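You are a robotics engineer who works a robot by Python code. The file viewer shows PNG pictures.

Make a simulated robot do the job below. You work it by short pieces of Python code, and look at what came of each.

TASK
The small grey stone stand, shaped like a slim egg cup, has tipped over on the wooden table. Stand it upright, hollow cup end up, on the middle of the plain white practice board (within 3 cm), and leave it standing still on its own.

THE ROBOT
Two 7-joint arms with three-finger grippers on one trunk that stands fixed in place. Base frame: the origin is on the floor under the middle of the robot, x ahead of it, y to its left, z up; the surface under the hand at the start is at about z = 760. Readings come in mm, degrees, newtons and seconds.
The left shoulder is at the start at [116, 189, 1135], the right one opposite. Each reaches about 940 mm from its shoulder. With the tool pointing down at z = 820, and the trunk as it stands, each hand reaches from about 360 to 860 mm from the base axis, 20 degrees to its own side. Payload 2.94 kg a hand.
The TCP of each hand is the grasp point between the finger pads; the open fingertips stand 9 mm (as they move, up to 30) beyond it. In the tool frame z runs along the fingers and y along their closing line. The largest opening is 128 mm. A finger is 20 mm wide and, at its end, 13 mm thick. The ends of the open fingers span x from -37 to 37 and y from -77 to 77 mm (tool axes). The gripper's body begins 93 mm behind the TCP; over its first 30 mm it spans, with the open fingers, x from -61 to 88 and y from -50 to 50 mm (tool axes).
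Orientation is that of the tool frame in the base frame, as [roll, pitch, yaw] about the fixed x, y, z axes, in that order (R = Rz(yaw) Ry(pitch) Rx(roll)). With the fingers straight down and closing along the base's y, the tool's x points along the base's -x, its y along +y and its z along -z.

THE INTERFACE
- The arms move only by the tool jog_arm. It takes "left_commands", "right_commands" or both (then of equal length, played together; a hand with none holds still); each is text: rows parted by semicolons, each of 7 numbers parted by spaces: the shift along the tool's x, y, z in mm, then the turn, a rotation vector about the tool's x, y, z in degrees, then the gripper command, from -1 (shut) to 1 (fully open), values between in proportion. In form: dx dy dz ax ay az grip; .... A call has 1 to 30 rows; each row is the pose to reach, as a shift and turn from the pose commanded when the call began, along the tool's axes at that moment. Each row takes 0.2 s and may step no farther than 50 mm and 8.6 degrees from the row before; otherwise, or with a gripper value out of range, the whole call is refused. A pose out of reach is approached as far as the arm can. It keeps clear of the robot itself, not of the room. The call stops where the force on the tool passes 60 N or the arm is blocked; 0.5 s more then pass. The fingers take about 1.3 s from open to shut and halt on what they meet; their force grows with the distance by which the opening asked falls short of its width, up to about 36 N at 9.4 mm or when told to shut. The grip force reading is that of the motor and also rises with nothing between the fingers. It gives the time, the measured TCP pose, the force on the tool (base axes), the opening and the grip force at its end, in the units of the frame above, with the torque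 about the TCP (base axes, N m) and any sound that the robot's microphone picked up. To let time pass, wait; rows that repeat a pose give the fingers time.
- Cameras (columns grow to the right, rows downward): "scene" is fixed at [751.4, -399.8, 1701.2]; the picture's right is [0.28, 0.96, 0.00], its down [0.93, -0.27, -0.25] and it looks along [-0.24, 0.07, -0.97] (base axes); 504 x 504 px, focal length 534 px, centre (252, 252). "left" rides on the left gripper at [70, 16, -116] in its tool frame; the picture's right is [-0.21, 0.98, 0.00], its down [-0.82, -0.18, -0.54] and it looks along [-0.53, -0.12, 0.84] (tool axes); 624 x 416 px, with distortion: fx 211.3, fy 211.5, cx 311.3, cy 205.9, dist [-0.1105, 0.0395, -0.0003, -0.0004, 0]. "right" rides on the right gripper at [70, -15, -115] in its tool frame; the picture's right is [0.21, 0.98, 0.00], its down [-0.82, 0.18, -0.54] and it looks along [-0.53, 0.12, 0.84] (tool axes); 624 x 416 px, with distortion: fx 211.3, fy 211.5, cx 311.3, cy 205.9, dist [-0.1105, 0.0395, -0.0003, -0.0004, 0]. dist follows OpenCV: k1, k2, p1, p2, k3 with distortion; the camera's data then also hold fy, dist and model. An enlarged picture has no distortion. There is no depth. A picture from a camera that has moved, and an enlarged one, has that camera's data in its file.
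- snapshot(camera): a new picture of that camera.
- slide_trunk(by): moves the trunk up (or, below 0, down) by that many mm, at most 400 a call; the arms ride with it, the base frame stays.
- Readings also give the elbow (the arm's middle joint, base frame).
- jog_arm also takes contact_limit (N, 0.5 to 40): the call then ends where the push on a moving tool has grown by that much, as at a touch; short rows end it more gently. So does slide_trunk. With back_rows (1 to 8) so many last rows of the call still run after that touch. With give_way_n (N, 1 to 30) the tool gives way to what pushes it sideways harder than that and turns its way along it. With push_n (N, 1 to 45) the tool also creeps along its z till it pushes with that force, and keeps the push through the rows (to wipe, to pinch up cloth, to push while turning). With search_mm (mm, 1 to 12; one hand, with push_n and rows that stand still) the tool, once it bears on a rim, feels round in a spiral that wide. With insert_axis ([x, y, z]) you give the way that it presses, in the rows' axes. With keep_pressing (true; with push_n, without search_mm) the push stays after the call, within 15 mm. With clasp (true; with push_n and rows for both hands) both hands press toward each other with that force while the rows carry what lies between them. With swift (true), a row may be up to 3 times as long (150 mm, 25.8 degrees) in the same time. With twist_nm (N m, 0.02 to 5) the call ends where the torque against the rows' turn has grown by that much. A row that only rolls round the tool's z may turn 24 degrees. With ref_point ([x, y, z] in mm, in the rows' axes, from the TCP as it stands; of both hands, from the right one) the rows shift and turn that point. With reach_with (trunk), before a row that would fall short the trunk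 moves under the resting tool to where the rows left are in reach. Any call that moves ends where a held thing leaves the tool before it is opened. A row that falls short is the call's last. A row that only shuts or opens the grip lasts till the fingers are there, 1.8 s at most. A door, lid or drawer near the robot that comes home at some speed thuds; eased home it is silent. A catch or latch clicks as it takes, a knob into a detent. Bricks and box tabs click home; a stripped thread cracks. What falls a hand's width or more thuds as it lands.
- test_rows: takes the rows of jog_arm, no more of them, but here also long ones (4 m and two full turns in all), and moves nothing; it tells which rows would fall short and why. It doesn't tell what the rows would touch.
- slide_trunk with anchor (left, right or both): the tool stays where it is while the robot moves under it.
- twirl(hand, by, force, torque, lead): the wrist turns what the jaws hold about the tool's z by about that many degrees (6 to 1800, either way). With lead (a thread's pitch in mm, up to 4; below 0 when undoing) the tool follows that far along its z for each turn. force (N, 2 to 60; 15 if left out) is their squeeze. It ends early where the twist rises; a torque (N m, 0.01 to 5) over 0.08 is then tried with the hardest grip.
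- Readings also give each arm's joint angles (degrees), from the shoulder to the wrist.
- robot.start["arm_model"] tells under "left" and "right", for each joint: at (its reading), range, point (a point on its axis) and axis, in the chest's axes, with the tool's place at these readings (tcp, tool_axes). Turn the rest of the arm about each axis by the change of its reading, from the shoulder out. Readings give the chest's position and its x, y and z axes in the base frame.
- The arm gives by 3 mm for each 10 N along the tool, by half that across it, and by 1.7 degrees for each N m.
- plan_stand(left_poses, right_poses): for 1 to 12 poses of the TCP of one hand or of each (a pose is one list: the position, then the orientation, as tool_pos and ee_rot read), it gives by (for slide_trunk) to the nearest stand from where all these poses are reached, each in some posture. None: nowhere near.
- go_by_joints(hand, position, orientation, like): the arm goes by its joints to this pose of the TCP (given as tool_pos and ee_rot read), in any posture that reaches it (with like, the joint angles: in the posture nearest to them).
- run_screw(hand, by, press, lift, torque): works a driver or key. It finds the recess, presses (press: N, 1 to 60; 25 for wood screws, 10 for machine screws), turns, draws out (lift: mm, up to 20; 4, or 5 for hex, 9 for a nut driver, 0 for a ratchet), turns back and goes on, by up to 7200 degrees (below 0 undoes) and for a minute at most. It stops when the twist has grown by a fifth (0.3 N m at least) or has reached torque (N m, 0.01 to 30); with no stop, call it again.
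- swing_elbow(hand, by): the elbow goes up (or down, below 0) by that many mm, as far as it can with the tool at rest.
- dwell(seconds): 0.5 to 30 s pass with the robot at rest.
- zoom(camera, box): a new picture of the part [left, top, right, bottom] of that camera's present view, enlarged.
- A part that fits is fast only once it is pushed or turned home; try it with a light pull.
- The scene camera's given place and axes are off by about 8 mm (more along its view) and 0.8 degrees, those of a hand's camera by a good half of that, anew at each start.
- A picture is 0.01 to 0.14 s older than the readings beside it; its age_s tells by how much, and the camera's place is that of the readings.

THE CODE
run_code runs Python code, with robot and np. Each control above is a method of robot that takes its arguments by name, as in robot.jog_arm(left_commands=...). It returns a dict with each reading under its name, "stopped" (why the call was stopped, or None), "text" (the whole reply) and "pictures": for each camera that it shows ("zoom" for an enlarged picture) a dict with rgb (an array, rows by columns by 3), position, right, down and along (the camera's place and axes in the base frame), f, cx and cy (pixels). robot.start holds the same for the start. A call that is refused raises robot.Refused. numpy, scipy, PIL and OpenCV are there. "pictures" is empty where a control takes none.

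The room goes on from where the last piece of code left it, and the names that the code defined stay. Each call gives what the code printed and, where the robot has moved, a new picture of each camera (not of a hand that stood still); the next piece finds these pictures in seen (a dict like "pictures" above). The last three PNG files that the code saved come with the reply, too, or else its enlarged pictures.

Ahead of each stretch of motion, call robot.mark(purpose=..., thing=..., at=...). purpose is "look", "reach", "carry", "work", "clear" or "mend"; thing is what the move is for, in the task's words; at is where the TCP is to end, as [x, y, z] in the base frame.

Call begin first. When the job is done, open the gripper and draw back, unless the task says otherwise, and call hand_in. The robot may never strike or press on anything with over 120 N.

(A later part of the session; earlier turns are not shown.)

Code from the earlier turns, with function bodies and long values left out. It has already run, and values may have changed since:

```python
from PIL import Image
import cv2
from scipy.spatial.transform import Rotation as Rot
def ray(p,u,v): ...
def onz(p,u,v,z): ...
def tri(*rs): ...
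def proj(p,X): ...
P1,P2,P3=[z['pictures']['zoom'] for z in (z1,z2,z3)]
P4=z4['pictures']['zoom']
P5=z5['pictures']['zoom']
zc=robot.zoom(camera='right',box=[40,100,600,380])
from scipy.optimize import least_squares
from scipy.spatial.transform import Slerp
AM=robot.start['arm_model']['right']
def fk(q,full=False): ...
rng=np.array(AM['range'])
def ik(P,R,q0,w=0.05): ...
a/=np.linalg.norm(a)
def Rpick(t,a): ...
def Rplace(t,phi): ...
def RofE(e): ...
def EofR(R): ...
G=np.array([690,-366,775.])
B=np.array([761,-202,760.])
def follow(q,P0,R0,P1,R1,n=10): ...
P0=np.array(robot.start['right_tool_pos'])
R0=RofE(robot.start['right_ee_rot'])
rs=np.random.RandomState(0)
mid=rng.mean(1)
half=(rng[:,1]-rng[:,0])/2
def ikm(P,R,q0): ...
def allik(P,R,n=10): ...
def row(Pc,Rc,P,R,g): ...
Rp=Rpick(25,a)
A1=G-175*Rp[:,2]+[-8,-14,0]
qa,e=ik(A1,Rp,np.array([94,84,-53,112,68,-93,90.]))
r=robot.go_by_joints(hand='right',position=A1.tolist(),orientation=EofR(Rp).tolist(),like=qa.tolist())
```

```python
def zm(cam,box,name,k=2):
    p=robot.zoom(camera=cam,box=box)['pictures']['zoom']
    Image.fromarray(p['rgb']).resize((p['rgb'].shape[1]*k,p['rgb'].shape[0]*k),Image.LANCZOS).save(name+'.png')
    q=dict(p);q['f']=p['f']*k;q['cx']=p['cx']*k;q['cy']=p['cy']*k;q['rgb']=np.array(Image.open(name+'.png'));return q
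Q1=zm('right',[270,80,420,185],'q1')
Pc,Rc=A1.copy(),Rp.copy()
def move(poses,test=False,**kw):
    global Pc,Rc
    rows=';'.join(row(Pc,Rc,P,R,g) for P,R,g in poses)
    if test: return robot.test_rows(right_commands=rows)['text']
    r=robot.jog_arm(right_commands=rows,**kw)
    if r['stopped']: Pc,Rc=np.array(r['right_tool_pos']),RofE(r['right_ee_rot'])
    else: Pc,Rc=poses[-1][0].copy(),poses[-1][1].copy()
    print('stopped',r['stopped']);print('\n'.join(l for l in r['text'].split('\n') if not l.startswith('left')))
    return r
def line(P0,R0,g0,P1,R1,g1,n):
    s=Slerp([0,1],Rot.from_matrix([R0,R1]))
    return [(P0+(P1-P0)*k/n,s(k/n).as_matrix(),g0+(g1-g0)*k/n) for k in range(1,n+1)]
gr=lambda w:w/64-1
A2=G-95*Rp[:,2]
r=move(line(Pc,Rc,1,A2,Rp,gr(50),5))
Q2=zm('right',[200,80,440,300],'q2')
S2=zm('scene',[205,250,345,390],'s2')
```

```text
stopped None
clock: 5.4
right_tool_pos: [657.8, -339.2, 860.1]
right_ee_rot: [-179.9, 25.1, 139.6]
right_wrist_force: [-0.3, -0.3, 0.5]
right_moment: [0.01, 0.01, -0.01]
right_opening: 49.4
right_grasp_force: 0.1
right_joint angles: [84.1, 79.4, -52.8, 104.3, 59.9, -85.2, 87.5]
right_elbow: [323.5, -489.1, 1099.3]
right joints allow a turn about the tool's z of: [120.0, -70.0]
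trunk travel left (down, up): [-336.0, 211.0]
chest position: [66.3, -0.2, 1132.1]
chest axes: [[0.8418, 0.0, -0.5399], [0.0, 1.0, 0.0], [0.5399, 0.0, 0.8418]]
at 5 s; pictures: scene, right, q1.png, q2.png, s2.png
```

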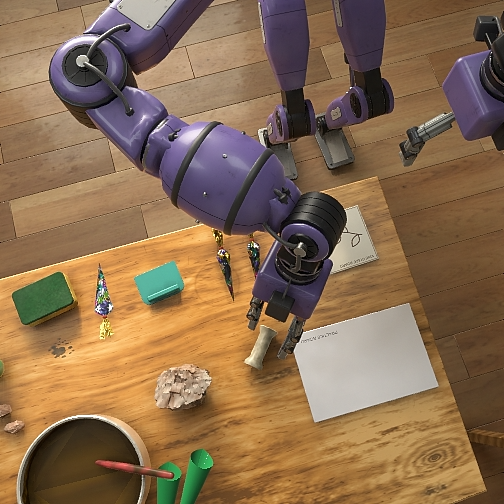

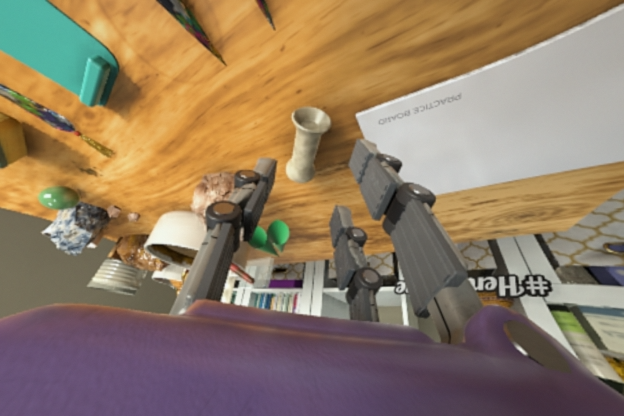

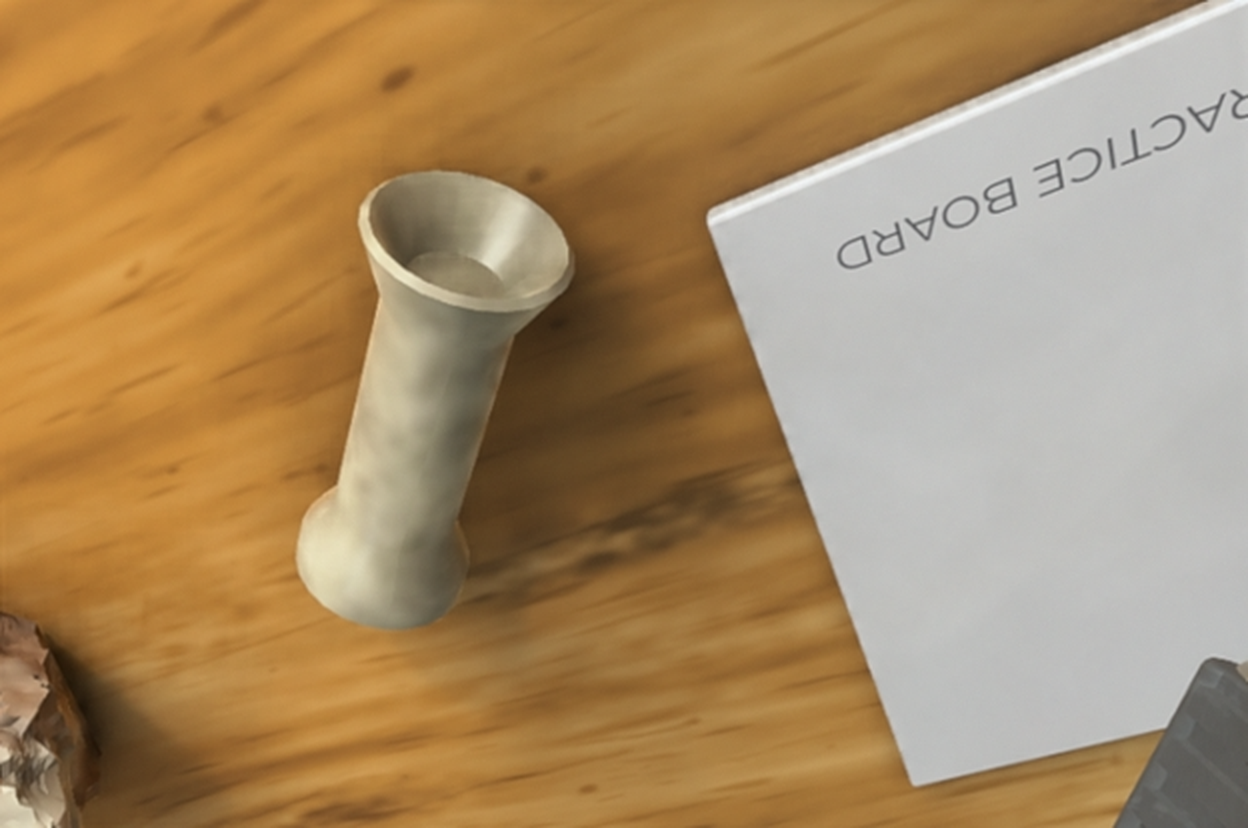

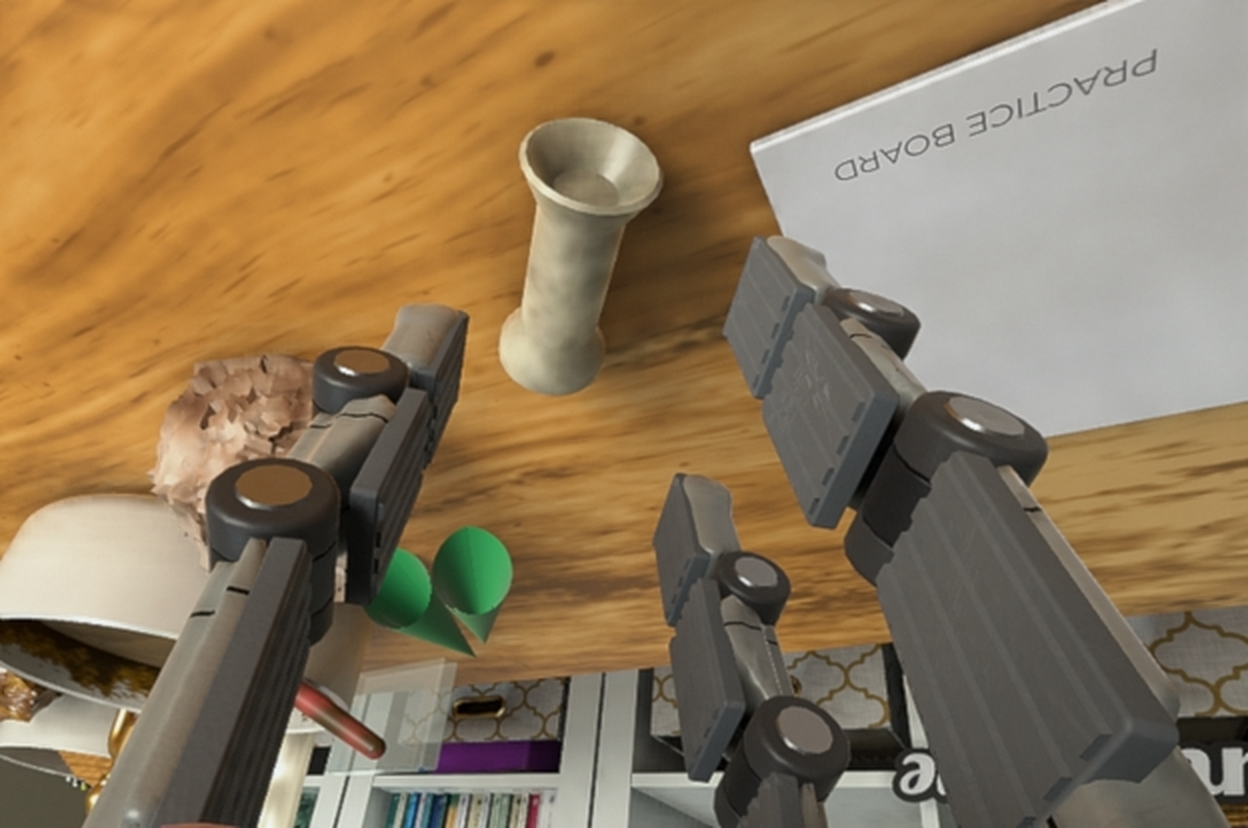

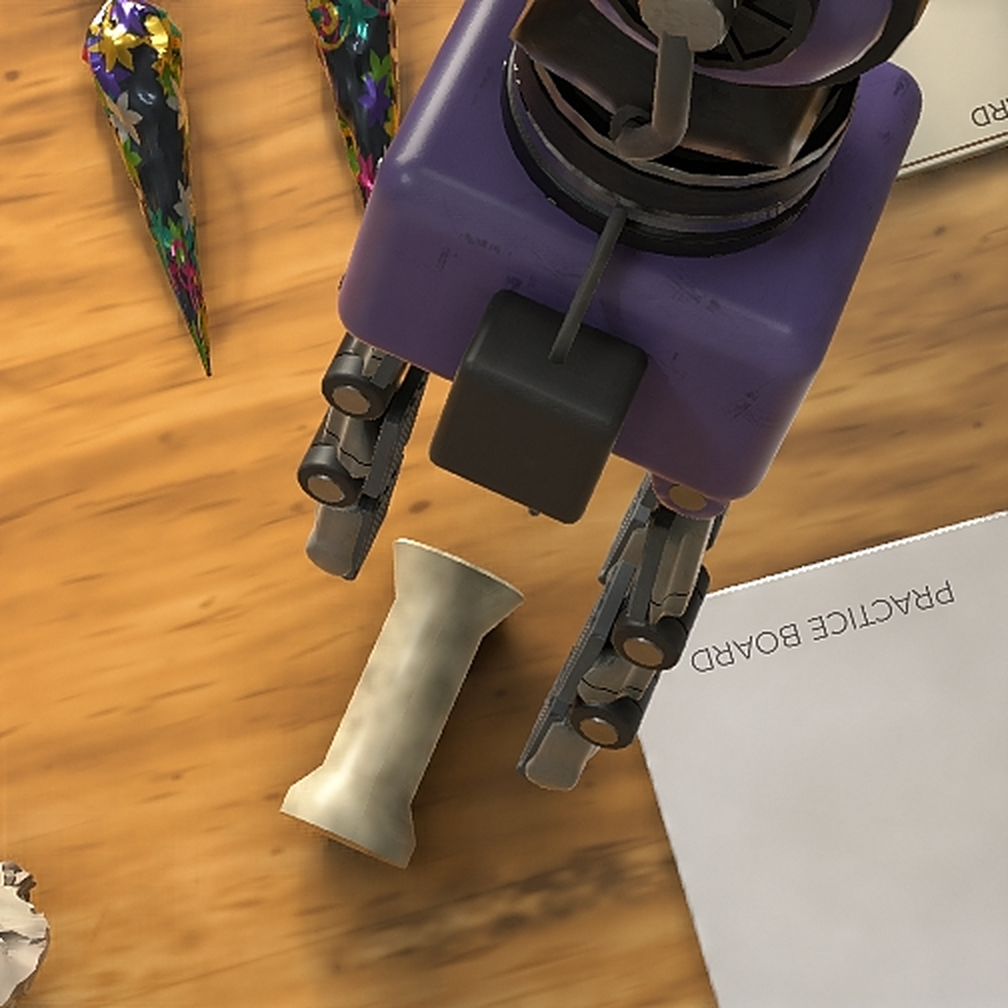

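```python
Pm,Rm=np.array(r['right_tool_pos']),RofE(r['right_ee_rot'])
def toolray(p,u,v,Pm,Rm):
    o,d=ray(p,u,v);return Rm.T@(o-Pm),Rm.T@d
def ony(p,u,v,y,Pm,Rm):
    o,d=toolray(p,u,v,Pm,Rm);return o+d*(y-o[1])/d[1]
for uv in [(756,238),(724,332),(798,286),(757,396),(679,474),(654,541),(668,624),(874,396),(810,524)]: print(uv,ony(Q2,*uv,24.7,Pm,Rm))
for uv in [(468,316),(459,398)]: print(uv,ony(Q2,*uv,-24.7,Pm,Rm))
print('knot',tri(ray(Q1,398,78),ray(Q2,545,59)),tri(ray(Q1,398,78),ray(Q2,545,59),ray(P2,378,109)),tri(ray(Q1,398,78),ray(Q2,545,59),ray(P1,260,92)))
print('corner',tri(ray(Q1,708,222),ray(Q2,752,151)),tri(ray(Q1,708,222),ray(Q2,752,151),ray(P1,417,190)))
print('corner2',tri(ray(Q1,913,785),ray(P5,199,354)),tri(ray(Q1,913,785),ray(P3,194,418)))
Q3=zm('right',[255,100,375,190],'q3')
```

```text
(756, 238) [38.1 24.7 28.3]
(724, 332) [18.4 24.7 28.6]
(798, 286) [39.5 24.7 -4. ]
(757, 396) [20.3 24.7 -4.3]
(679, 474) [-15.8  24.7  26.4]
(654, 541) [-37.1  24.7  28.4]
(668, 624) [-34.6  24.7  -2.9]
(874, 396) [ 39.3  24.7 -41.1]
(810, 524) [ 20.2  24.7 -40.3]
(468, 316) [ 23.2 -24.7  -2.5]
(459, 398) [  5.7 -24.7   2.2]
knot (array([ 629.7, -344.1,  769. ]), [np.float64(0.5611850675499542), np.float64(0.5611850675499717)]) (array([ 634.7, -348.1,  759.1]), [np.float64(0.7931213614455763), np.float64(1.569430415925949), np.float64(2.0080829277993963)]) (array([ 640.4, -350.4,  746.2]), [np.float64(1.051149103565824), np.float64(3.4124305718773345), np.float64(4.461498783190021)])
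corner (array([ 682.4, -313.4,  751. ]), [np.float64(0.31973743600618765), np.float64(0.3197374360063277)]) (array([ 683.6, -312.8,  749.7]), [np.float64(0.6242048958293691), np.float64(1.268450891486141), np.float64(1.8926271412640163)])
corner2 (array([ 832.1, -313.2,  760.2]), [np.float64(0.5993223177918553), np.float64(0.5993223177914193)]) (array([ 833.8, -313.6,  758. ]), [np.float64(0.08463567694966252), np.float64(0.08463567694965879)])
at 5 s; pictures: q3.png
```

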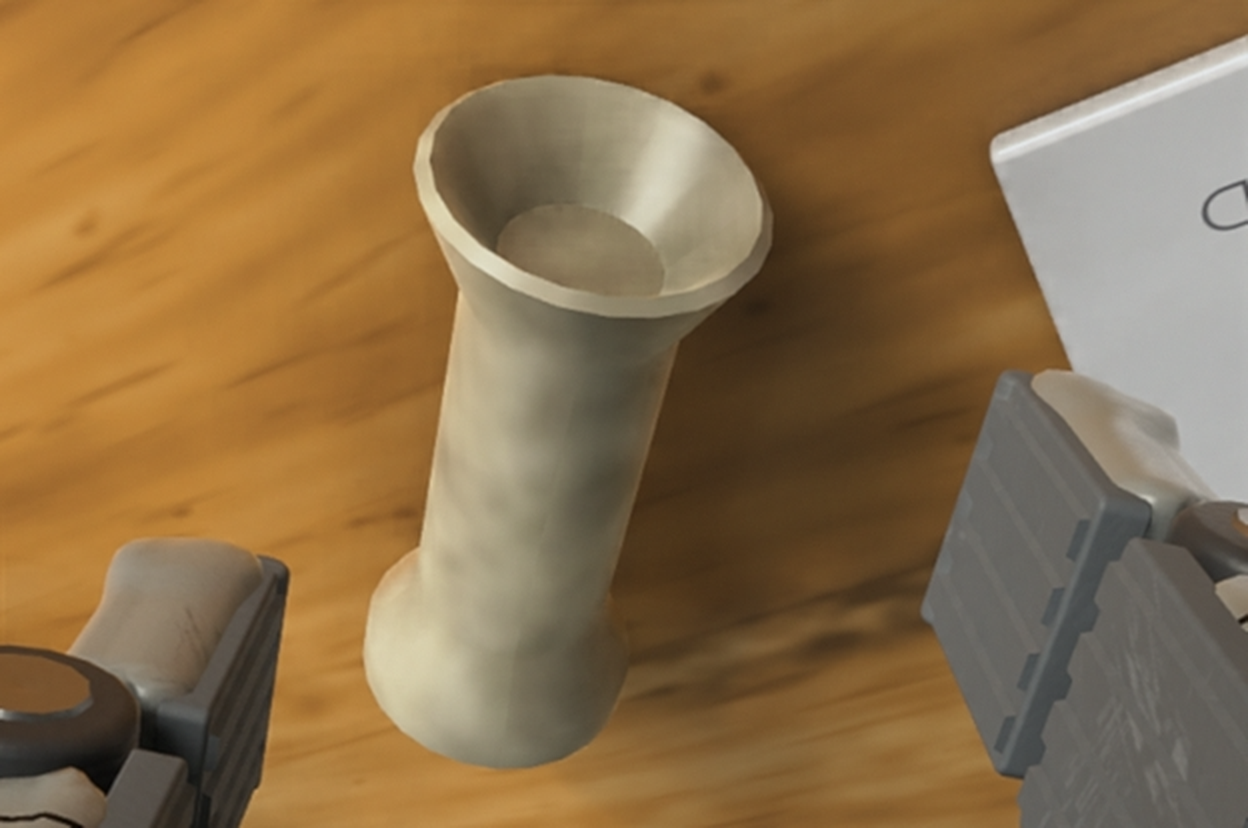

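```python
ZC=dict(zc['pictures']['zoom']);ZC['f']*=2;ZC['cx']*=2;ZC['cy']*=2
def adj(p,c):
    q=dict(p);M=np.c_[p['right'],p['down'],p['along']];M2=M@Rot.from_rotvec(np.radians(c[3:])).as_matrix()
    q['position']=p['position']+M@c[:3];q['right'],q['down'],q['along']=M2.T;return q
# automatic matches on the table plane
def rect(p,z,x0,y0,n,s):
    xs,ys=np.meshgrid(x0+s*np.arange(-n,n+1),y0+s*np.arange(-n,n+1),indexing='ij')
    uv=proj(p,np.stack([xs,ys,np.full_like(xs,z)],-1).reshape(-1,3)).reshape(2*n+1,2*n+1,2).astype(np.float32)-.5
    return cv2.remap(p['rgb'],uv[...,0],uv[...,1],cv2.INTER_LINEAR)
ims=[rect(p,752,670.,-350.,200,.4) for p in (P1,P2,Q1,Q2)]
Image.fromarray(np.vstack([np.hstack(ims[:2]),np.hstack(ims[2:])])).save('rect.png')
for n,p,b in (('a',P1,(120,100,440,420)),('b',P2,(200,90,460,300))):
    Image.fromarray(p['rgb']).crop(b).resize(((b[2]-b[0])*4,(b[3]-b[1])*4),Image.LANCZOS).save(f'c{n}.png')
```

```text
at 5 s; pictures: rect.png, ca.png, cb.png
```

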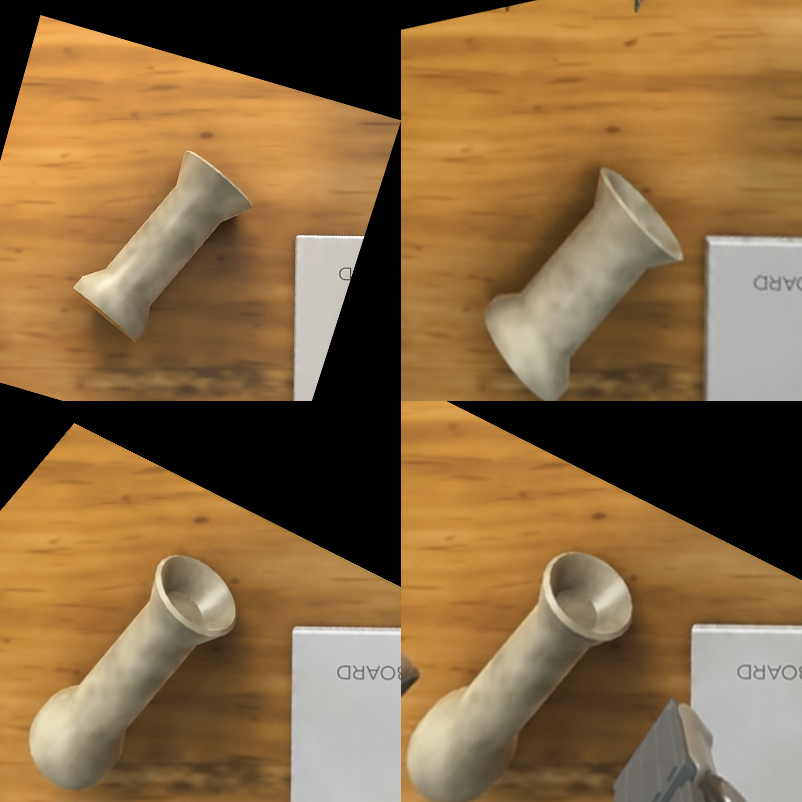

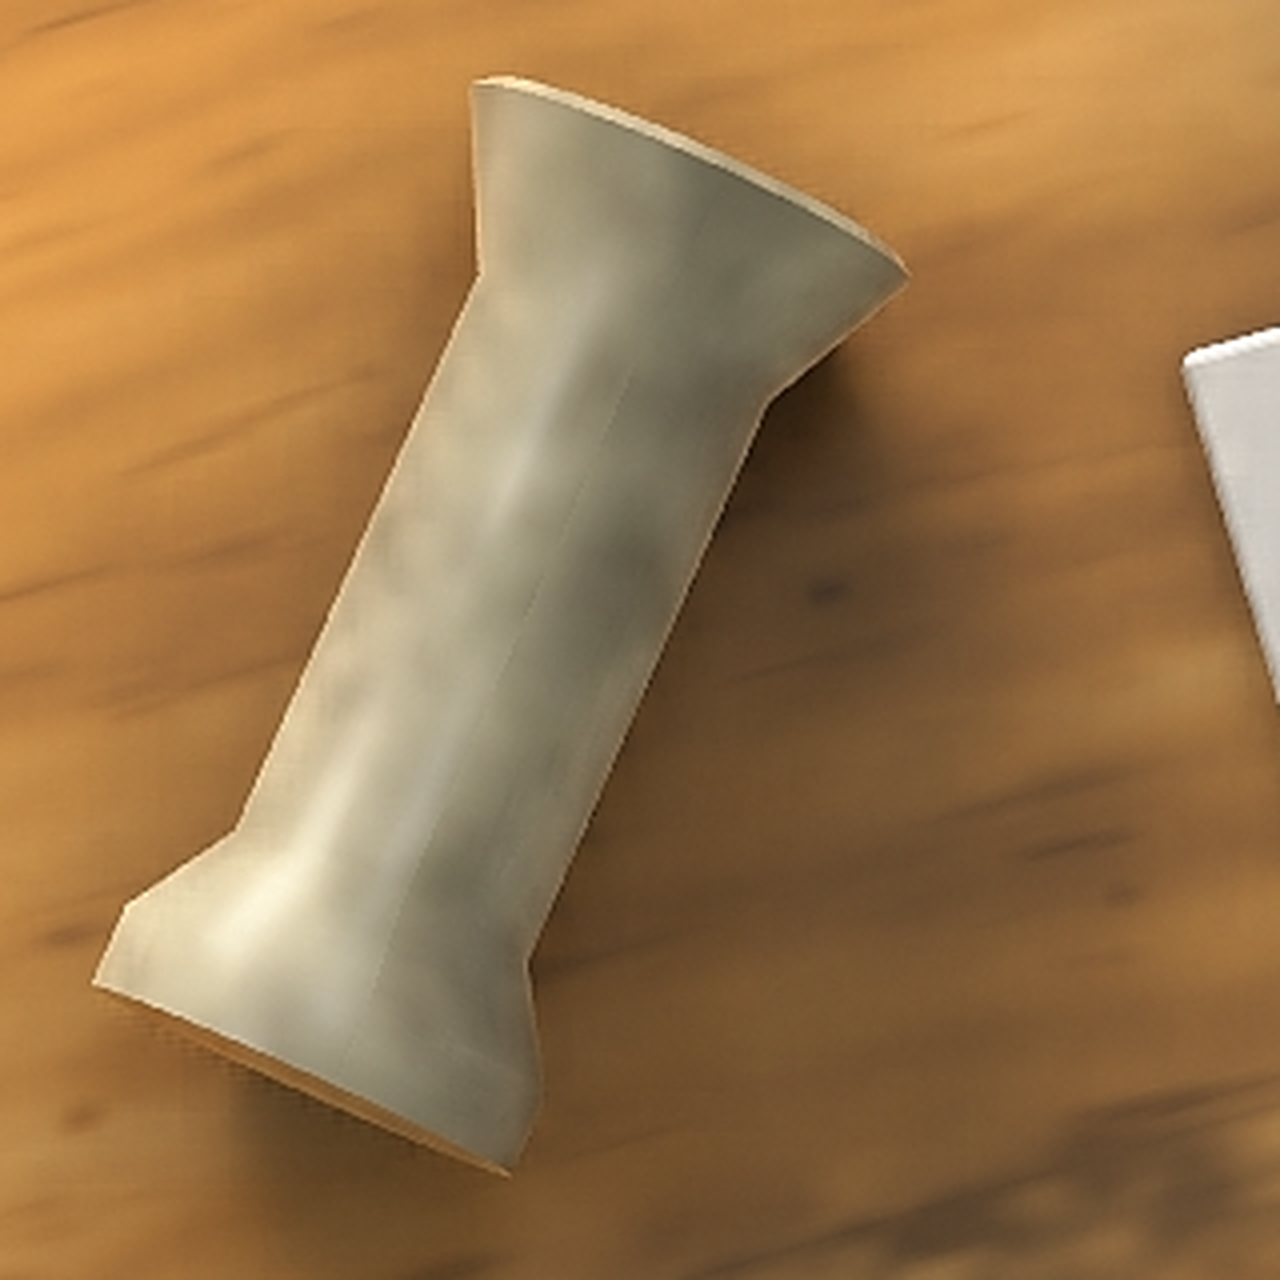

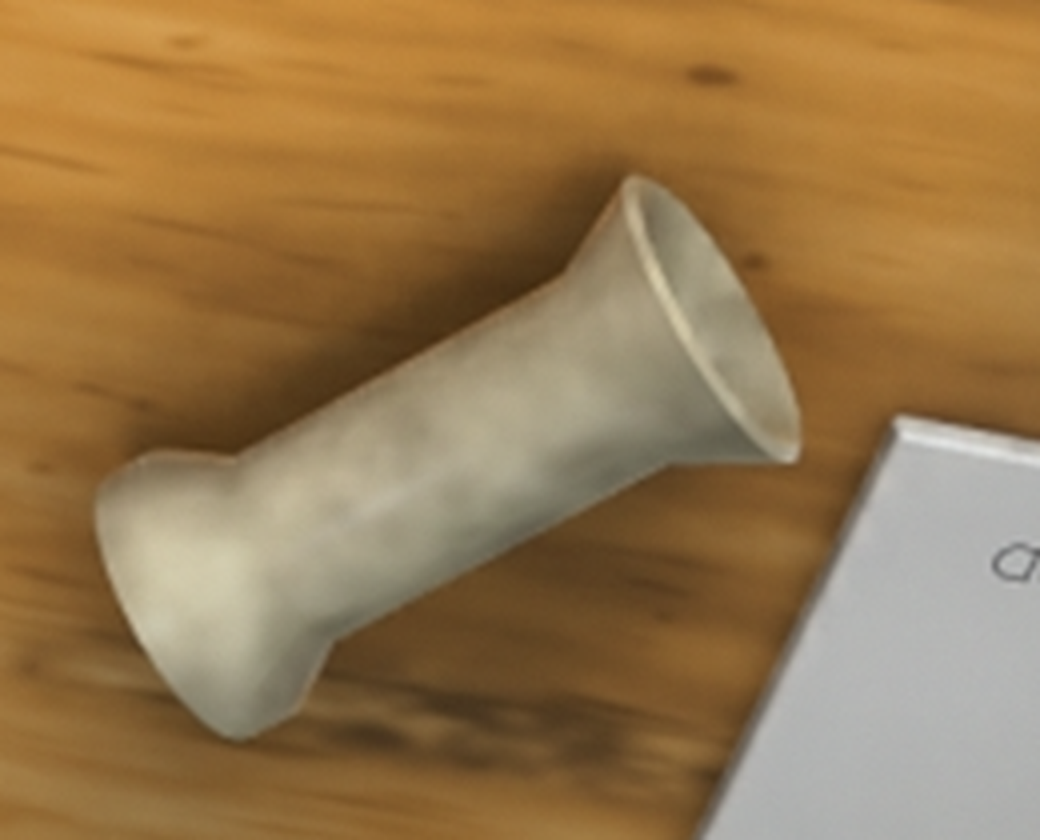

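```python
cam={'P1':(P1,'s'),'P3':(P3,'s'),'S2':(S2,'s'),'P2':(P2,'r'),'P5':(P5,'r'),'ZC':(ZC,'r'),'Q1':(Q1,'r'),'Q2':(Q2,'r'),'Q3':(Q3,'r'),'P4':(P4,'l')}
ca=lambda u,v:(120+u/4,100+v/4);cb=lambda u,v:(200+u/4,90+v/4)
tablepts=[{'P1':(260,92),'P2':cb(710,75),'Q1':(398,78),'Q2':(545,59),'S2':(422,507)},
 {'P2':cb(755,262),'Q1':(535,176),'Q3':(712,82)},
 {'P1':(135,92),'P2':cb(183,42),'Q1':(212,115)}]
boardpts=[{'P1':ca(1184,360),'P2':cb(893,427),'Q1':(707,222),'Q3':(991,158)},
 {'P3':(410,145),'P4':(490,135),'P5':(445,295)},{'P3':(478,336),'P4':(530,312)},{'P3':(194,418),'P4':(239,354),'P5':(199,354),'Q1':(913,786)}]
rimpts={'Q3':[(414,167),(432,120),(480,87),(552,75),(630,90),(700,127),(755,180),(773,220),(760,270),(715,305),(630,317),(540,301),(470,262),(425,208)],
 'Q1':[(359,218),(385,181),(440,171),(510,188),(562,230),(575,265),(555,300),(490,312),(420,293),(372,255)],
 'P1':[ca(471,90),ca(909,273),ca(700,162),ca(580,112),ca(820,220)],'P2':[cb(622,195),cb(635,175),cb(800,455),cb(700,375),cb(650,290)]}
footpts={'P1':[ca(94,984),ca(511,1175),ca(300,1068)],'P2':[cb(96,520),cb(130,622),cb(190,710),cb(235,740)],'Q3':[(400,722),(450,755),(510,768),(570,752)],'Q1':[(330,607),(395,630),(440,615)]}
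Ps,Rs=np.array(robot.start['right_tool_pos']),RofE(robot.start['right_ee_rot'])
fing=[('Q3',(1001,372),(37,24.7,1),Pm,Rm),('Q3',(921,611),(17,24.7,1),Pm,Rm),('Q3',(289,566),(10,-24.7,1),Pm,Rm),('Q2',(679,474),(-17,24.7,1),Pm,Rm),('Q2',(654,541),(-37,24.7,1),Pm,Rm),
 ('S2',(516,770),(-37,24.7,1),Pm,Rm),('S2',(354,581),(-10,-24.7,1),Pm,Rm),
 ('P5',(405,68),(37,64,0),Ps,Rs),('P5',(369,138),(17,64,0),Ps,Rs),('P2',(571,171),(-17,64,0),Ps,Rs),('P2',(511,284),(-37,64,0),Ps,Rs),('ZC',(390,238),(10,-64,0),Ps,Rs),('ZC',(391,298),(-10,-64,0),Ps,Rs)]
th=np.linspace(0,2*np.pi,721)
def circ(c,ax,r):
    e1=np.cross(ax,[.1,.2,.9]);e1/=np.linalg.norm(e1);e2=np.cross(ax,e1)
    return c+r*(np.outer(np.cos(th),e1)+np.outer(np.sin(th),e2))
def dcurve(uv,q):
    A=uv[:-1];D=uv[1:]-A;s=np.clip(((q-A)*D).sum(1)/((D*D).sum(1)+1e-12),0,1);return np.linalg.norm(A+s[:,None]*D-q,axis=1).min()
def res(x,show=False):
    cs={'s':x[:6],'r':x[6:12],'l':x[12:18]};C={k:adj(p,cs[w]) for k,(p,w) in cam.items()}
    zt,tb,ztip,hw=x[18:22];out=list(x[:3]/[5,5,8])+list(x[3:6]/.6)+list(x[6:9]/3)+list(x[9:12]/.35)+list(x[12:15]/3)+list(x[15:18]/.35)+[(tb-3)/1.5,(ztip-29.5)/1,hw/1]
    def e(k,X,uv,s=.6):
        p=C[k];d=(X-p['position'])@p['along'];return (proj(p,X)-uv)*d/p['f']/s
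    i=22
    for pts,z in ((tablepts,zt),(boardpts,zt+tb)):
        for o in pts:
            for k,uv in o.items(): out+=list(e(k,np.r_[x[i:i+2],z],uv))
            i+=2
    rc,rf=x[i+4:i+6];cup=np.r_[x[i:i+2],zt+rc];foot=np.r_[x[i+2:i+4],zt+rf];ax=(cup-foot)/np.linalg.norm(cup-foot)
    for pts,c,rr in((rimpts,cup,rc),(footpts,foot,rf)):
        cc=circ(c,ax,rr)
        for k,l in pts.items():
            p=C[k];uv=proj(p,cc);d=(c-p['position'])@p['along']
            out+=[dcurve(uv,np.array(q))*d/p['f']/.8 for q in l]
    for k,uv,t,P,R in fing: out+=list(e(k,P+R@np.array([t[0],t[1],ztip if t[2] else 9+hw]),uv,.8))
    if show: return cup,foot,rc,rf
    return np.array(out)
x0=np.r_[np.zeros(18),752,3,29.5,0,640,-348,655,-328,630,-385,684,-312,687,-88,837,-90,833,-313,662,-343,716,-388,17,16.5]
sol=least_squares(res,x0,loss='soft_l1');X=sol.x
np.set_printoptions(precision=2)
sd=np.sqrt(np.diag(np.linalg.inv(sol.jac.T@sol.jac)))
print(X[:6],X[6:12],X[12:18],X[18:22],sd[18:22],X[28:36].reshape(4,2),X[28:36].reshape(4,2).mean(0),sep='\n');print(np.abs(sol.fun).max(),sol.fun.std())
cup,foot,rc,rf=res(X,True);print(cup,foot,rc,rf,np.linalg.norm(cup-foot));print(sol.fun[-26:])
cs={'s':X[:6],'r':X[6:12]};ax=(cup-foot)/np.linalg.norm(cup-foot)
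for uv in [(94,984),(511,1175),(126,906),(542,1100),(238,830),(527,962),(481,272),(766,402),(471,90),(909,273),(490,77)]:
    p=onz(adj(P1,cs['s']),*ca(*uv),cup[2])-foot;print(round(p@ax,1),round(np.linalg.norm(p-(p@ax)*ax),1))
```

```text
[ -2.59  -5.01 -10.87   0.22  -0.08  -0.29]
[ 2.07  0.68  4.33  0.05 -0.16 -0.46]
[-2.33  0.27 -0.17 -0.08 -0.08 -0.41]
[758.29   3.3   28.48   0.32]
[1.46 0.77 1.07 0.9 ]
[[ 677.47 -312.86]
 [ 679.54  -88.07]
 [ 830.47  -89.84]
 [ 827.93 -313.57]]
[ 753.85 -201.09]
43.438019611893736 4.037649693314424
[ 656.19 -344.89  775.8 ] [ 709.84 -389.52  774.89] 17.50984720871577 16.59800291191369 69.7917996857831
[-0.56 -0.47 -0.89  0.13  0.36 -0.3  -2.05 -0.63 -1.64 -0.17 -0.64 -0.53
  0.37 -0.46  1.12  0.49 -0.12  1.54  0.61 -0.1   0.52 -0.52  3.61  0.54
  4.21  0.36]
0.0 16.3
-0.2 16.4
6.0 16.4
5.5 16.4
14.1 11.3
13.9 11.5
57.7 11.2
57.5 11.5
69.5 17.1
70.2 17.3
71.0 16.2
at 5 s; pictures: none, as the robot has not moved
```

```python
print(np.where(np.abs(sol.fun)>2.5)[0],sol.fun[np.abs(sol.fun)>2.5])
tablepts[2]={'P1':(135,92),'P2':cb(183,42)}
print(proj(adj(P1,cs['s']),onz(adj(P2,cs['r']),*cb(183,42),758)),proj(adj(P1,cs['s']),onz(adj(Q1,cs['r']),212,115,758)))
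tablepts[2]={'P1':(49,37),'P2':cb(183,42)}
sol=least_squares(res,X,loss='soft_l1');X=sol.x
print(np.where(np.abs(sol.fun)>2.5)[0],sol.fun[np.abs(sol.fun)>2.5])
print(X[:6],X[6:12],X[12:18],X[18:22],X[28:36].reshape(4,2),X[28:36].reshape(4,2).mean(0),sep='\n')
cup,foot,rc,rf=res(X,True);print(cup,foot,rc,rf,np.linalg.norm(cup-foot))
cs={'s':X[:6],'r':X[6:12],'l':X[12:18]};ax=(cup-foot)/np.linalg.norm(cup-foot);print(ax)
```

```text
[ 39  40  41 139 141] [ 43.44 -16.67  -9.72   3.61   4.21]
[ 81.71 173.11] [156.67  96.08]
[ 38  40 137 139] [ 38.83 -26.24   3.56   4.18]
[ -2.21  -5.21 -11.61   0.22  -0.11  -0.3 ]
[ 2.01  0.67  4.35  0.05 -0.13 -0.42]
[-2.2   0.32 -0.3  -0.08 -0.08 -0.41]
[758.55   3.23  28.46   0.31]
[[ 677.43 -312.8 ]
 [ 679.55  -87.99]
 [ 830.43  -89.74]
 [ 827.93 -313.52]]
[ 753.83 -201.01]
[ 656.14 -344.78  776.01] [ 709.88 -389.45  775.02] 17.45802954272029 16.465917667763748 69.88213999745929
[-0.77  0.64  0.01]
at 5 s; pictures: none, as the robot has not moved
```

```python
def onx(p,u,v,x,Pm,Rm):
    o,d=toolray(p,u,v,Pm,Rm);return o+d*(x-o[0])/d[0]
for uv in [(430,460),(575,523),(478,330),(632,395)]: print(onx(adj(S2,cs['s']),*uv,-61,Pm,Rm))
ZT=758.5;ZB=761.8;B=np.array([754.5,-201,ZB])
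ah=ax*[1,1,0];ah/=np.linalg.norm(ah)
Rg=Rpick(10,ah)
# pre-yaw so the foot end lies 2.5 deg toward the two fingers
for sg in (1,-1):
    Rt=Rot.from_rotvec(np.radians([0,0,2.5*sg])).as_matrix()@Rg
    if (Rt.T@ax)[1]<0: Rg2=Rt
Rg=Rg2
Gp=foot+47*ax-Rg@np.array([0,-2.2,19.8])
print(Gp,EofR(Rg),Rg.T@(cup-Gp),Rg.T@(foot-Gp),Gp+Rg@[37,21,29],Rg.T@(np.array([677.4,-312.8,ZB])-Gp))
for phi in (30,40,50):
    Rq=Rplace(11,phi)
    print(phi,move([(Gp,Rg,0),(Gp+[0,0,50],Rg,0),(B+[0,0,110],Rq,0),(B+[0,0,47]-20*Rq[:,2],Rq,0)],test=True))
A3=Gp-26*Rg[:,2]
robot.mark(purpose='reach',thing='small grey stone stand',at=Gp.tolist())
r=move(line(Pc,Rc,gr(50),A3,Rg,gr(42),4))
Pm3,Rm3=np.array(r['right_tool_pos']),RofE(r['right_ee_rot'])
prof=[(0,16.4),(6,16.4),(14,11.4),(57.6,11.4),(69.9,17.4)]
def overlay(p,w,name,foot,ax,P,R,op):
    im=p['rgb'].copy();q=adj(p,cs[w])
    for s,rr in prof: cv2.polylines(im,[np.round(proj(q,circ(foot+s*ax,ax,rr))).astype(np.int32)],True,(255,0,0),1)
    for x0,x1,y in((17,37,op/2),(-37,-17,op/2),(-10,10,-op/2)):
        cv2.polylines(im,[np.round(proj(q,P+np.array([[x0,y,28.5],[x1,y,28.5],[x1,y,-3],[x0,y,-3]])@R.T)).astype(np.int32)],True,(0,255,0),1)
    Image.fromarray(im).save(name+'.png')
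Q4=zm('right',[220,115,420,265],'q4');S4=zm('scene',[210,290,320,400],'s4')
overlay(Q4,'r','q4',foot,ax,Pm3,Rm3,r['right_opening']);overlay(S4,'s','s4',foot,ax,Pm3,Rm3,r['right_opening'])
```

```text
[ -61.    -15.26 -108.31]
[ -61.     14.66 -109.15]
[ -61.    -15.55 -154.18]
[ -61.     14.54 -155.33]
[ 672.67 -355.47  795.18] [180.    10.   137.77] [22.45 -3.2  15.51] [-46.12  -0.15  28.61] [ 663.53 -318.81  760.2 ] [30.59 34.77 28.51]
30 every row is in reach
40 every row is in reach
50 every row is in reach
stopped None
clock: 6.8
right_tool_pos: [668.5, -353.1, 820.5]
right_ee_rot: [179.9, 10.0, 137.8]
right_wrist_force: [-0.2, -0.3, 0.2]
right_moment: [0.02, -0.02, 0.02]
right_opening: 43.5
right_grasp_force: 0.1
right_joint angles: [84.7, 75.6, -52.9, 88.2, 74.1, -83.2, 75.4]
right_elbow: [340.7, -477.9, 1079.8]
right joints allow a turn about the tool's z of: [100.0, -180.0]
trunk travel left (down, up): [-336.0, 211.0]
chest position: [66.9, 0.0, 1130.5]
chest axes: [[0.8408, 0.0, -0.5413], [0.0, 1.0, -0.0001], [0.5413, 0.0001, 0.8408]]
at 7 s; pictures: scene, right, q4.png, s4.png
```

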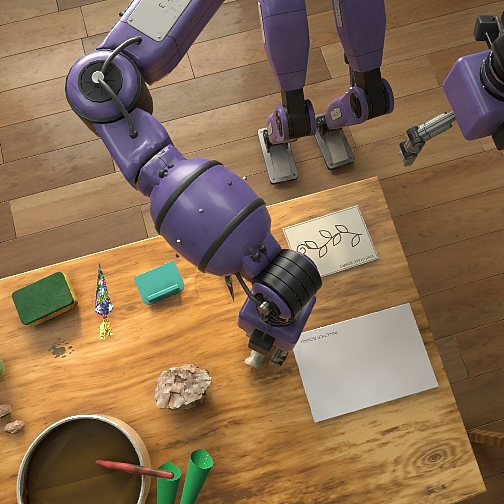

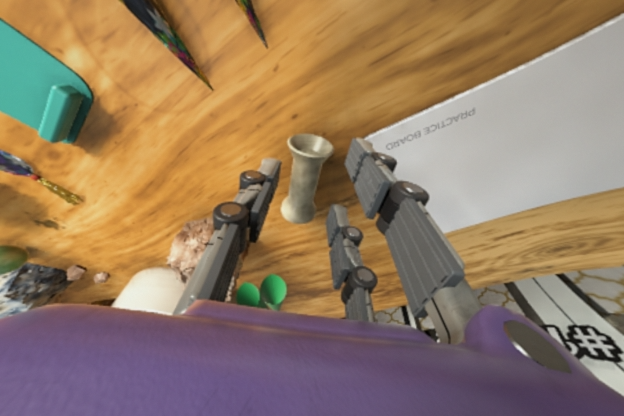

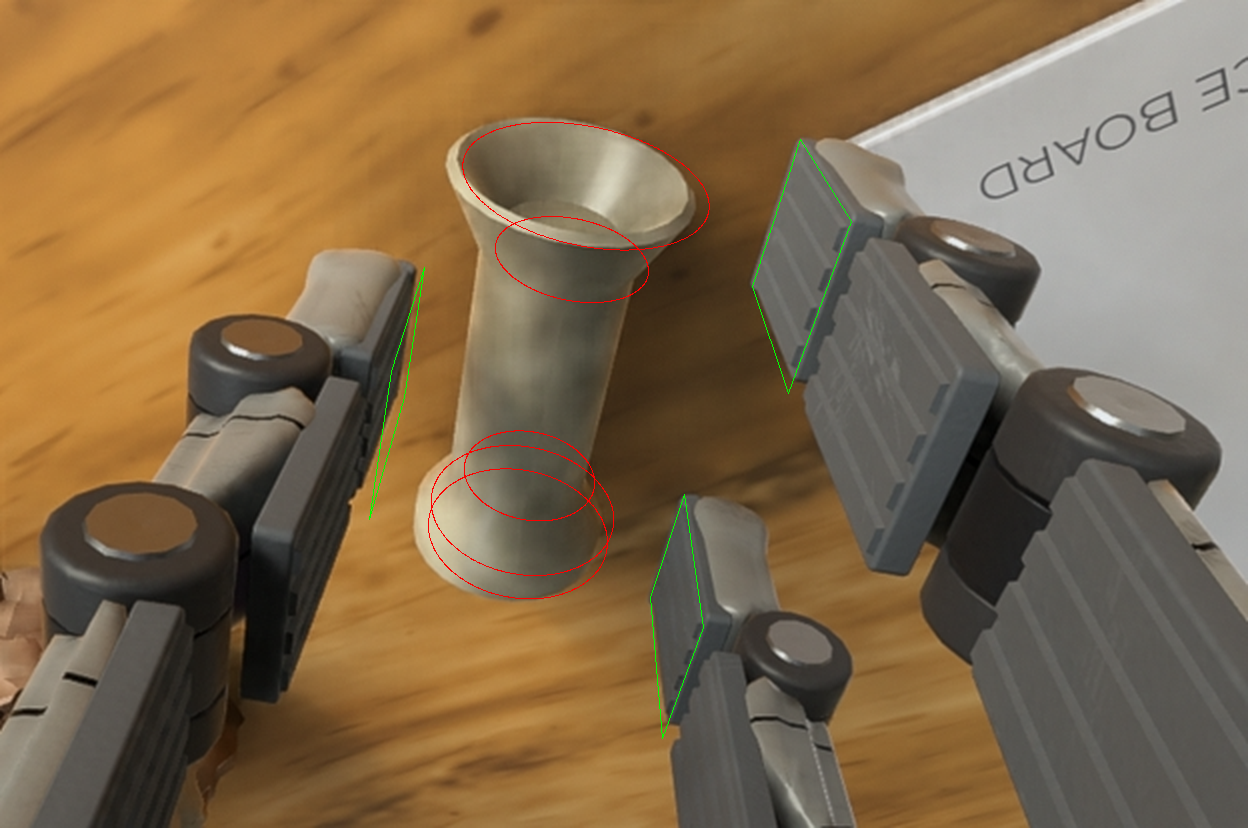

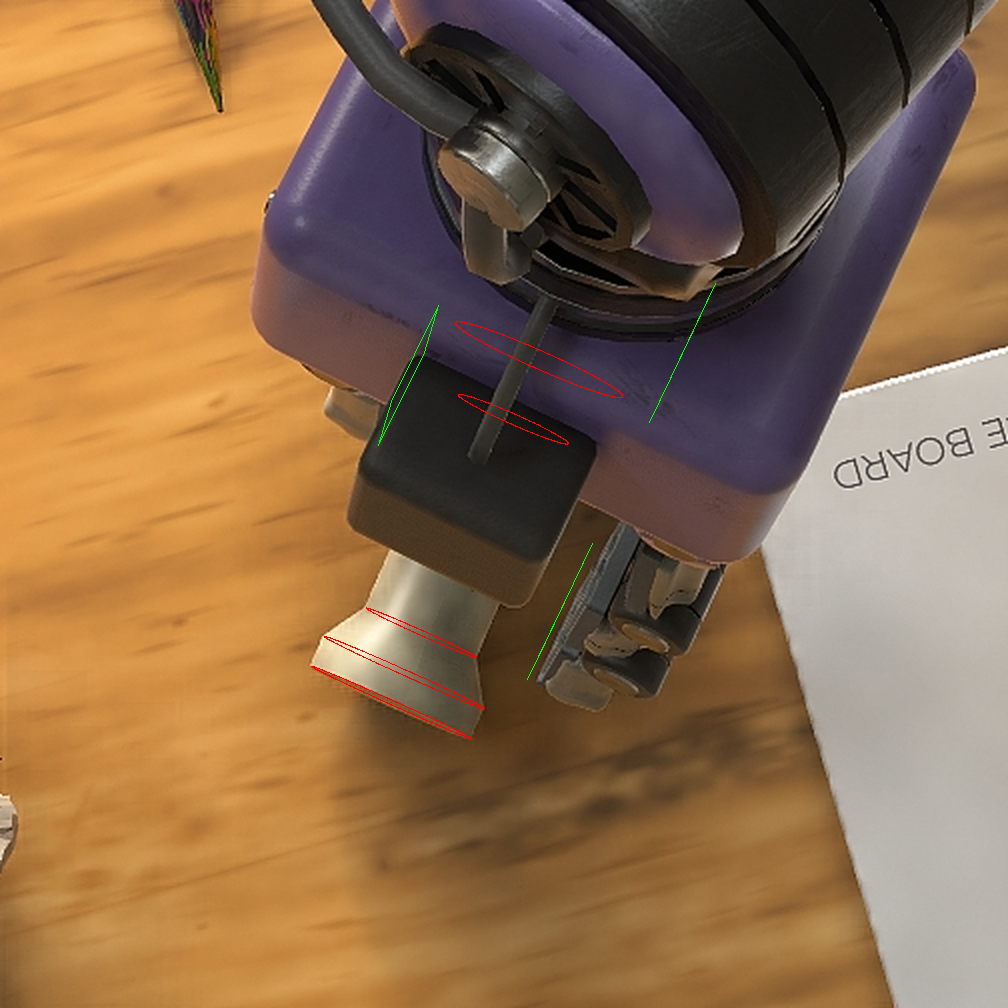

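```python
Gp2=Gp-2*Rg[:,1]
robot.mark(purpose='reach',thing='small grey stone stand',at=Gp2.tolist())
g=gr(42)
r=move(line(Pc,Rc,g,Gp2-8*Rg[:,2],Rg,g,3)+line(Gp2-8*Rg[:,2],Rg,g,Gp2,Rg,g,4),contact_limit=3)
Pm4,Rm4=np.array(r['right_tool_pos']),RofE(r['right_ee_rot'])
Q5=zm('right',[220,115,420,265],'q5');S5=zm('scene',[210,290,320,400],'s5')
overlay(Q5,'r','q5',foot,ax,Pm4,Rm4,r['right_opening']);overlay(S5,'s','s5',foot,ax,Pm4,Rm4,r['right_opening'])
```

```text
stopped None
clock: 8.6
right_tool_pos: [669.6, -356.1, 795.5]
right_ee_rot: [179.9, 10.0, 137.8]
right_wrist_force: [0.0, -0.3, 0.7]
right_moment: [0.06, 0.0, -0.03]
right_opening: 43.5
right_grasp_force: 0.1
right_joint angles: [82.9, 74.4, -53.4, 86.6, 72.7, -80.8, 74.8]
right_elbow: [338.9, -473.9, 1069.2]
right joints allow a turn about the tool's z of: [100.0, -220.0]
trunk travel left (down, up): [-336.0, 211.0]
chest position: [67.0, -0.1, 1130.5]
chest axes: [[0.8408, 0.0, -0.5414], [0.0, 1.0, 0.0], [0.5414, 0.0, 0.8408]]
at 9 s; pictures: scene, right, q5.png, s5.png
```

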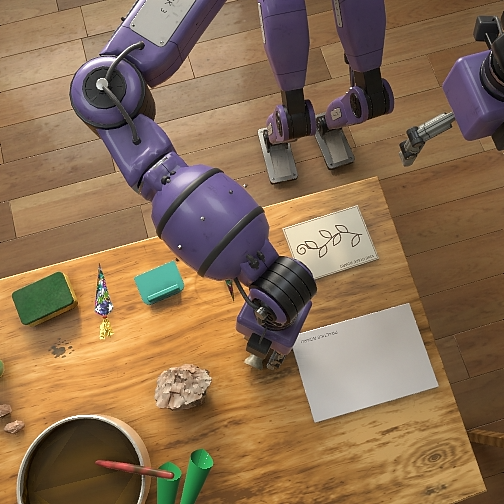

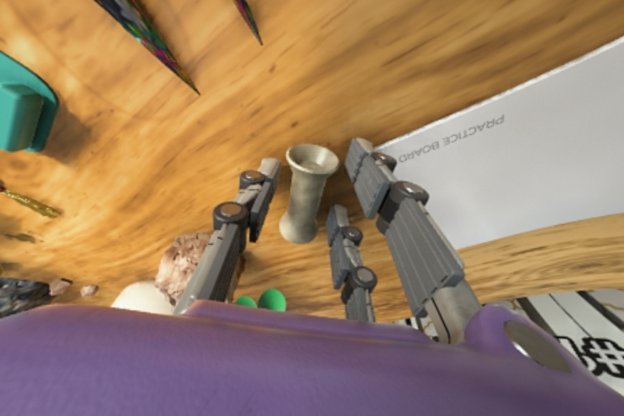

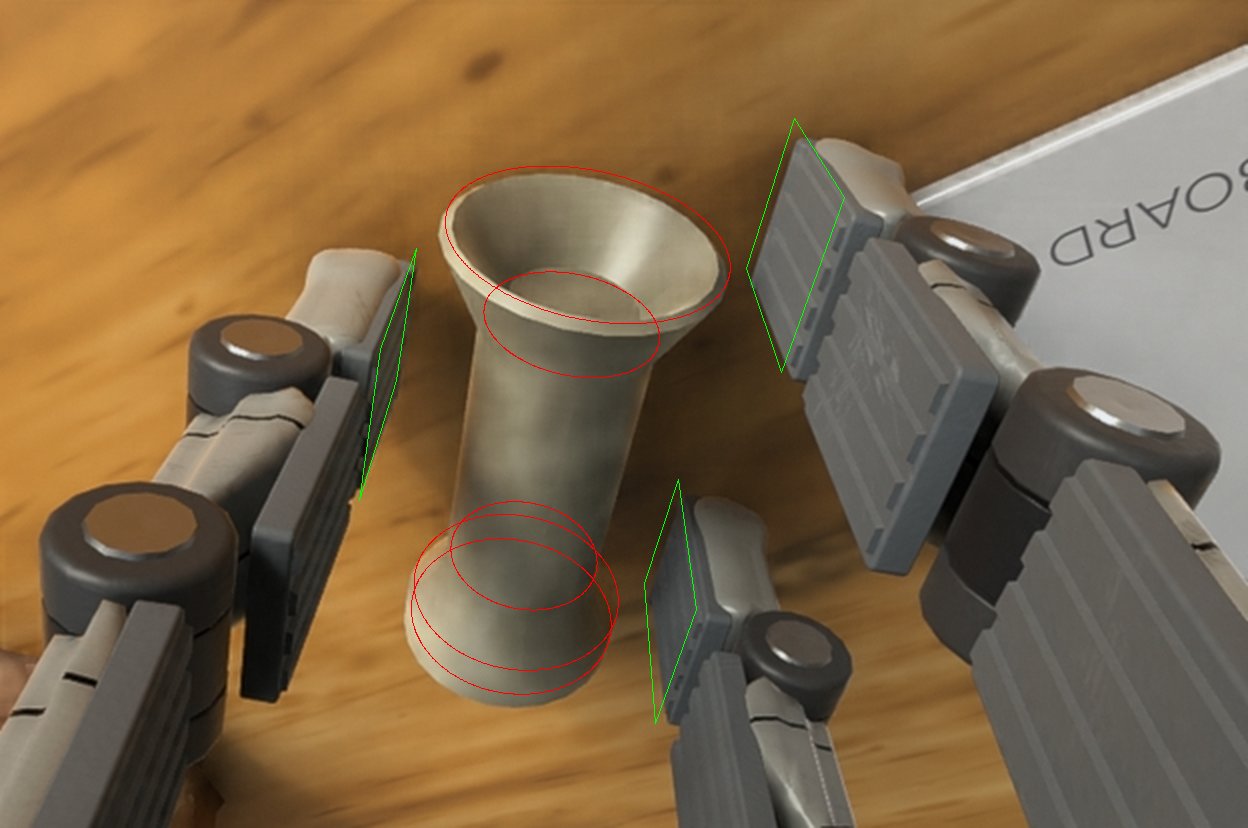

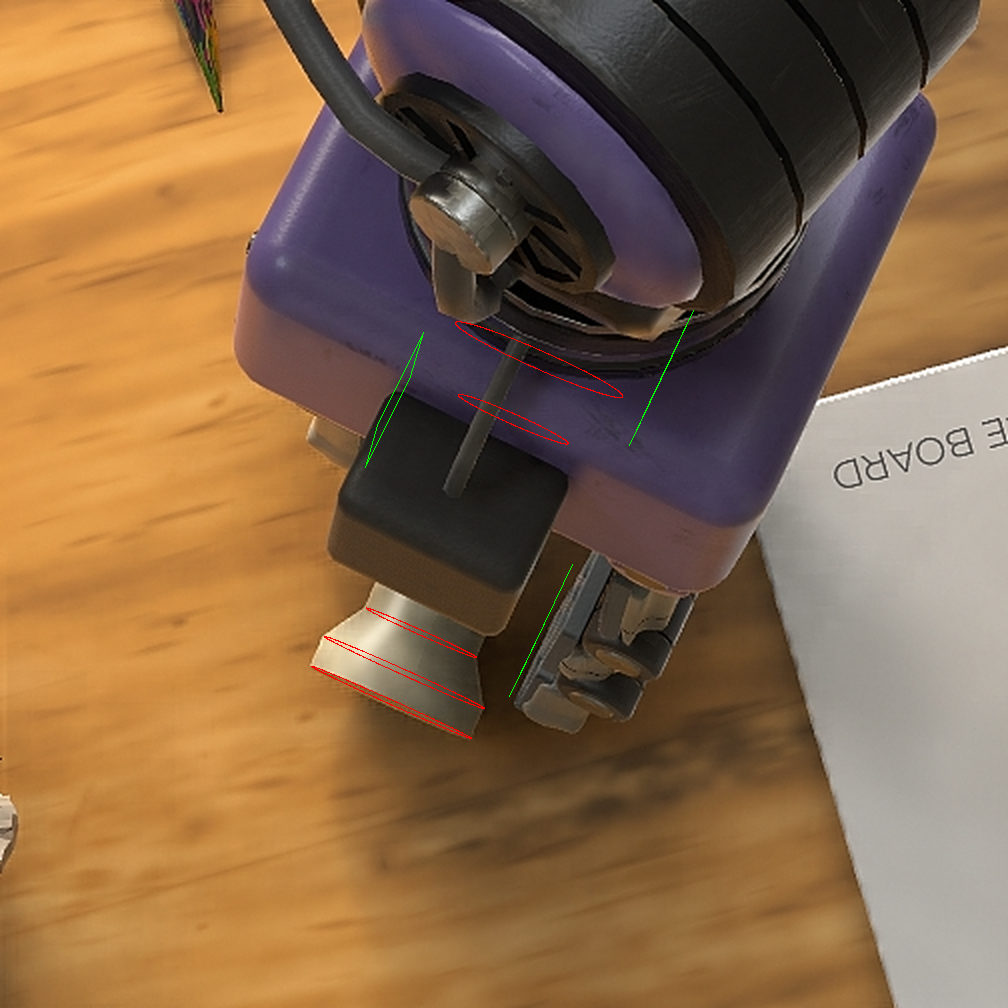

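```python
def toolcam(p,P,R):
    q=adj(p,cs['r']);q['position']=R.T@(q['position']-P)
    for k in('right','down','along'): q[k]=R.T@q[k]
    return q
TC=toolcam(Q3,Pm,Rm)
for q in (TC,toolcam(Q4,Pm3,Rm3),toolcam(Q5,Pm4,Rm4),toolcam(P2,Ps,Rs)): print(q['position'],q['along'])
def tc(p):
    q=dict(p)
    for k in('position','right','down','along'): q[k]=TC[k]
    return q
def fitobj(p,rim,ft,side,x0=(-46,0,28,-.04,-.19)):
    q=tc(p)
    def un(x):
        a_=np.array([1,x[3],x[4]]);return x[:3],a_/np.linalg.norm(a_)
    def f(x):
        F,a_=un(x);o=[]
        uv=proj(q,circ(F+69.9*a_,a_,17.4));o+=[dcurve(uv,np.array(u)) for u in rim]
        uv=proj(q,circ(F,a_,16.45));o+=[dcurve(uv,np.array(u)) for u in ft]
        for u in side:
            oo,d=ray(q,*u);n=np.cross(d,a_);n/=np.linalg.norm(n);o.append((abs((F-oo)@n)-11.4)*7)
        return o
    s=least_squares(f,np.array(x0,float),x_scale=[1,1,1,.02,.02]);print('rms',np.sqrt(np.mean(s.fun**2)));return un(s.x)
def overlay_t(p,name,F,a_,op):
    im=p['rgb'].copy();q=tc(p)
    for s,rr in prof: cv2.polylines(im,[np.round(proj(q,circ(F+s*a_,a_,rr))).astype(np.int32)],True,(255,0,0),1)
    for x0,x1,y in((17,37,op/2),(-37,-17,op/2),(-10,10,-op/2)):
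        cv2.polylines(im,[np.round(proj(q,np.array([[x0,y,28.5],[x1,y,28.5],[x1,y,-3],[x0,y,-3]]))).astype(np.int32)],True,(0,255,0),1)
    Image.fromarray(im).save(name+'.png')
Ft,at_=fitobj(Q5,[(438,232),(452,198),(490,178),(545,173),(610,182),(675,210),(715,245),(724,277),(700,315),(640,335),(560,330),(490,302),(452,268)],[(440,682),(480,701),(525,706),(570,695)],[(473,360),(463,430),(453,505),(648,395),(630,460),(611,535)])
print(Ft,at_,Ft+69.9*at_);overlay_t(Q5,'q5',Ft,at_,43.5)
```

```text
[  67.31  -12.38 -113.83] [-0.53  0.11  0.84]
[  67.5   -13.24 -114.26] [-0.53  0.11  0.84]
[  65.55  -11.84 -114.73] [-0.53  0.11  0.84]
[  68.05  -14.24 -113.6 ] [-0.53  0.11  0.84]
rms 1.7133428003321132
[-46.2    1.92  27.67] [ 0.98 -0.05 -0.19] [22.3  -1.89 14.3 ]
at 9 s; pictures: q5.png
```

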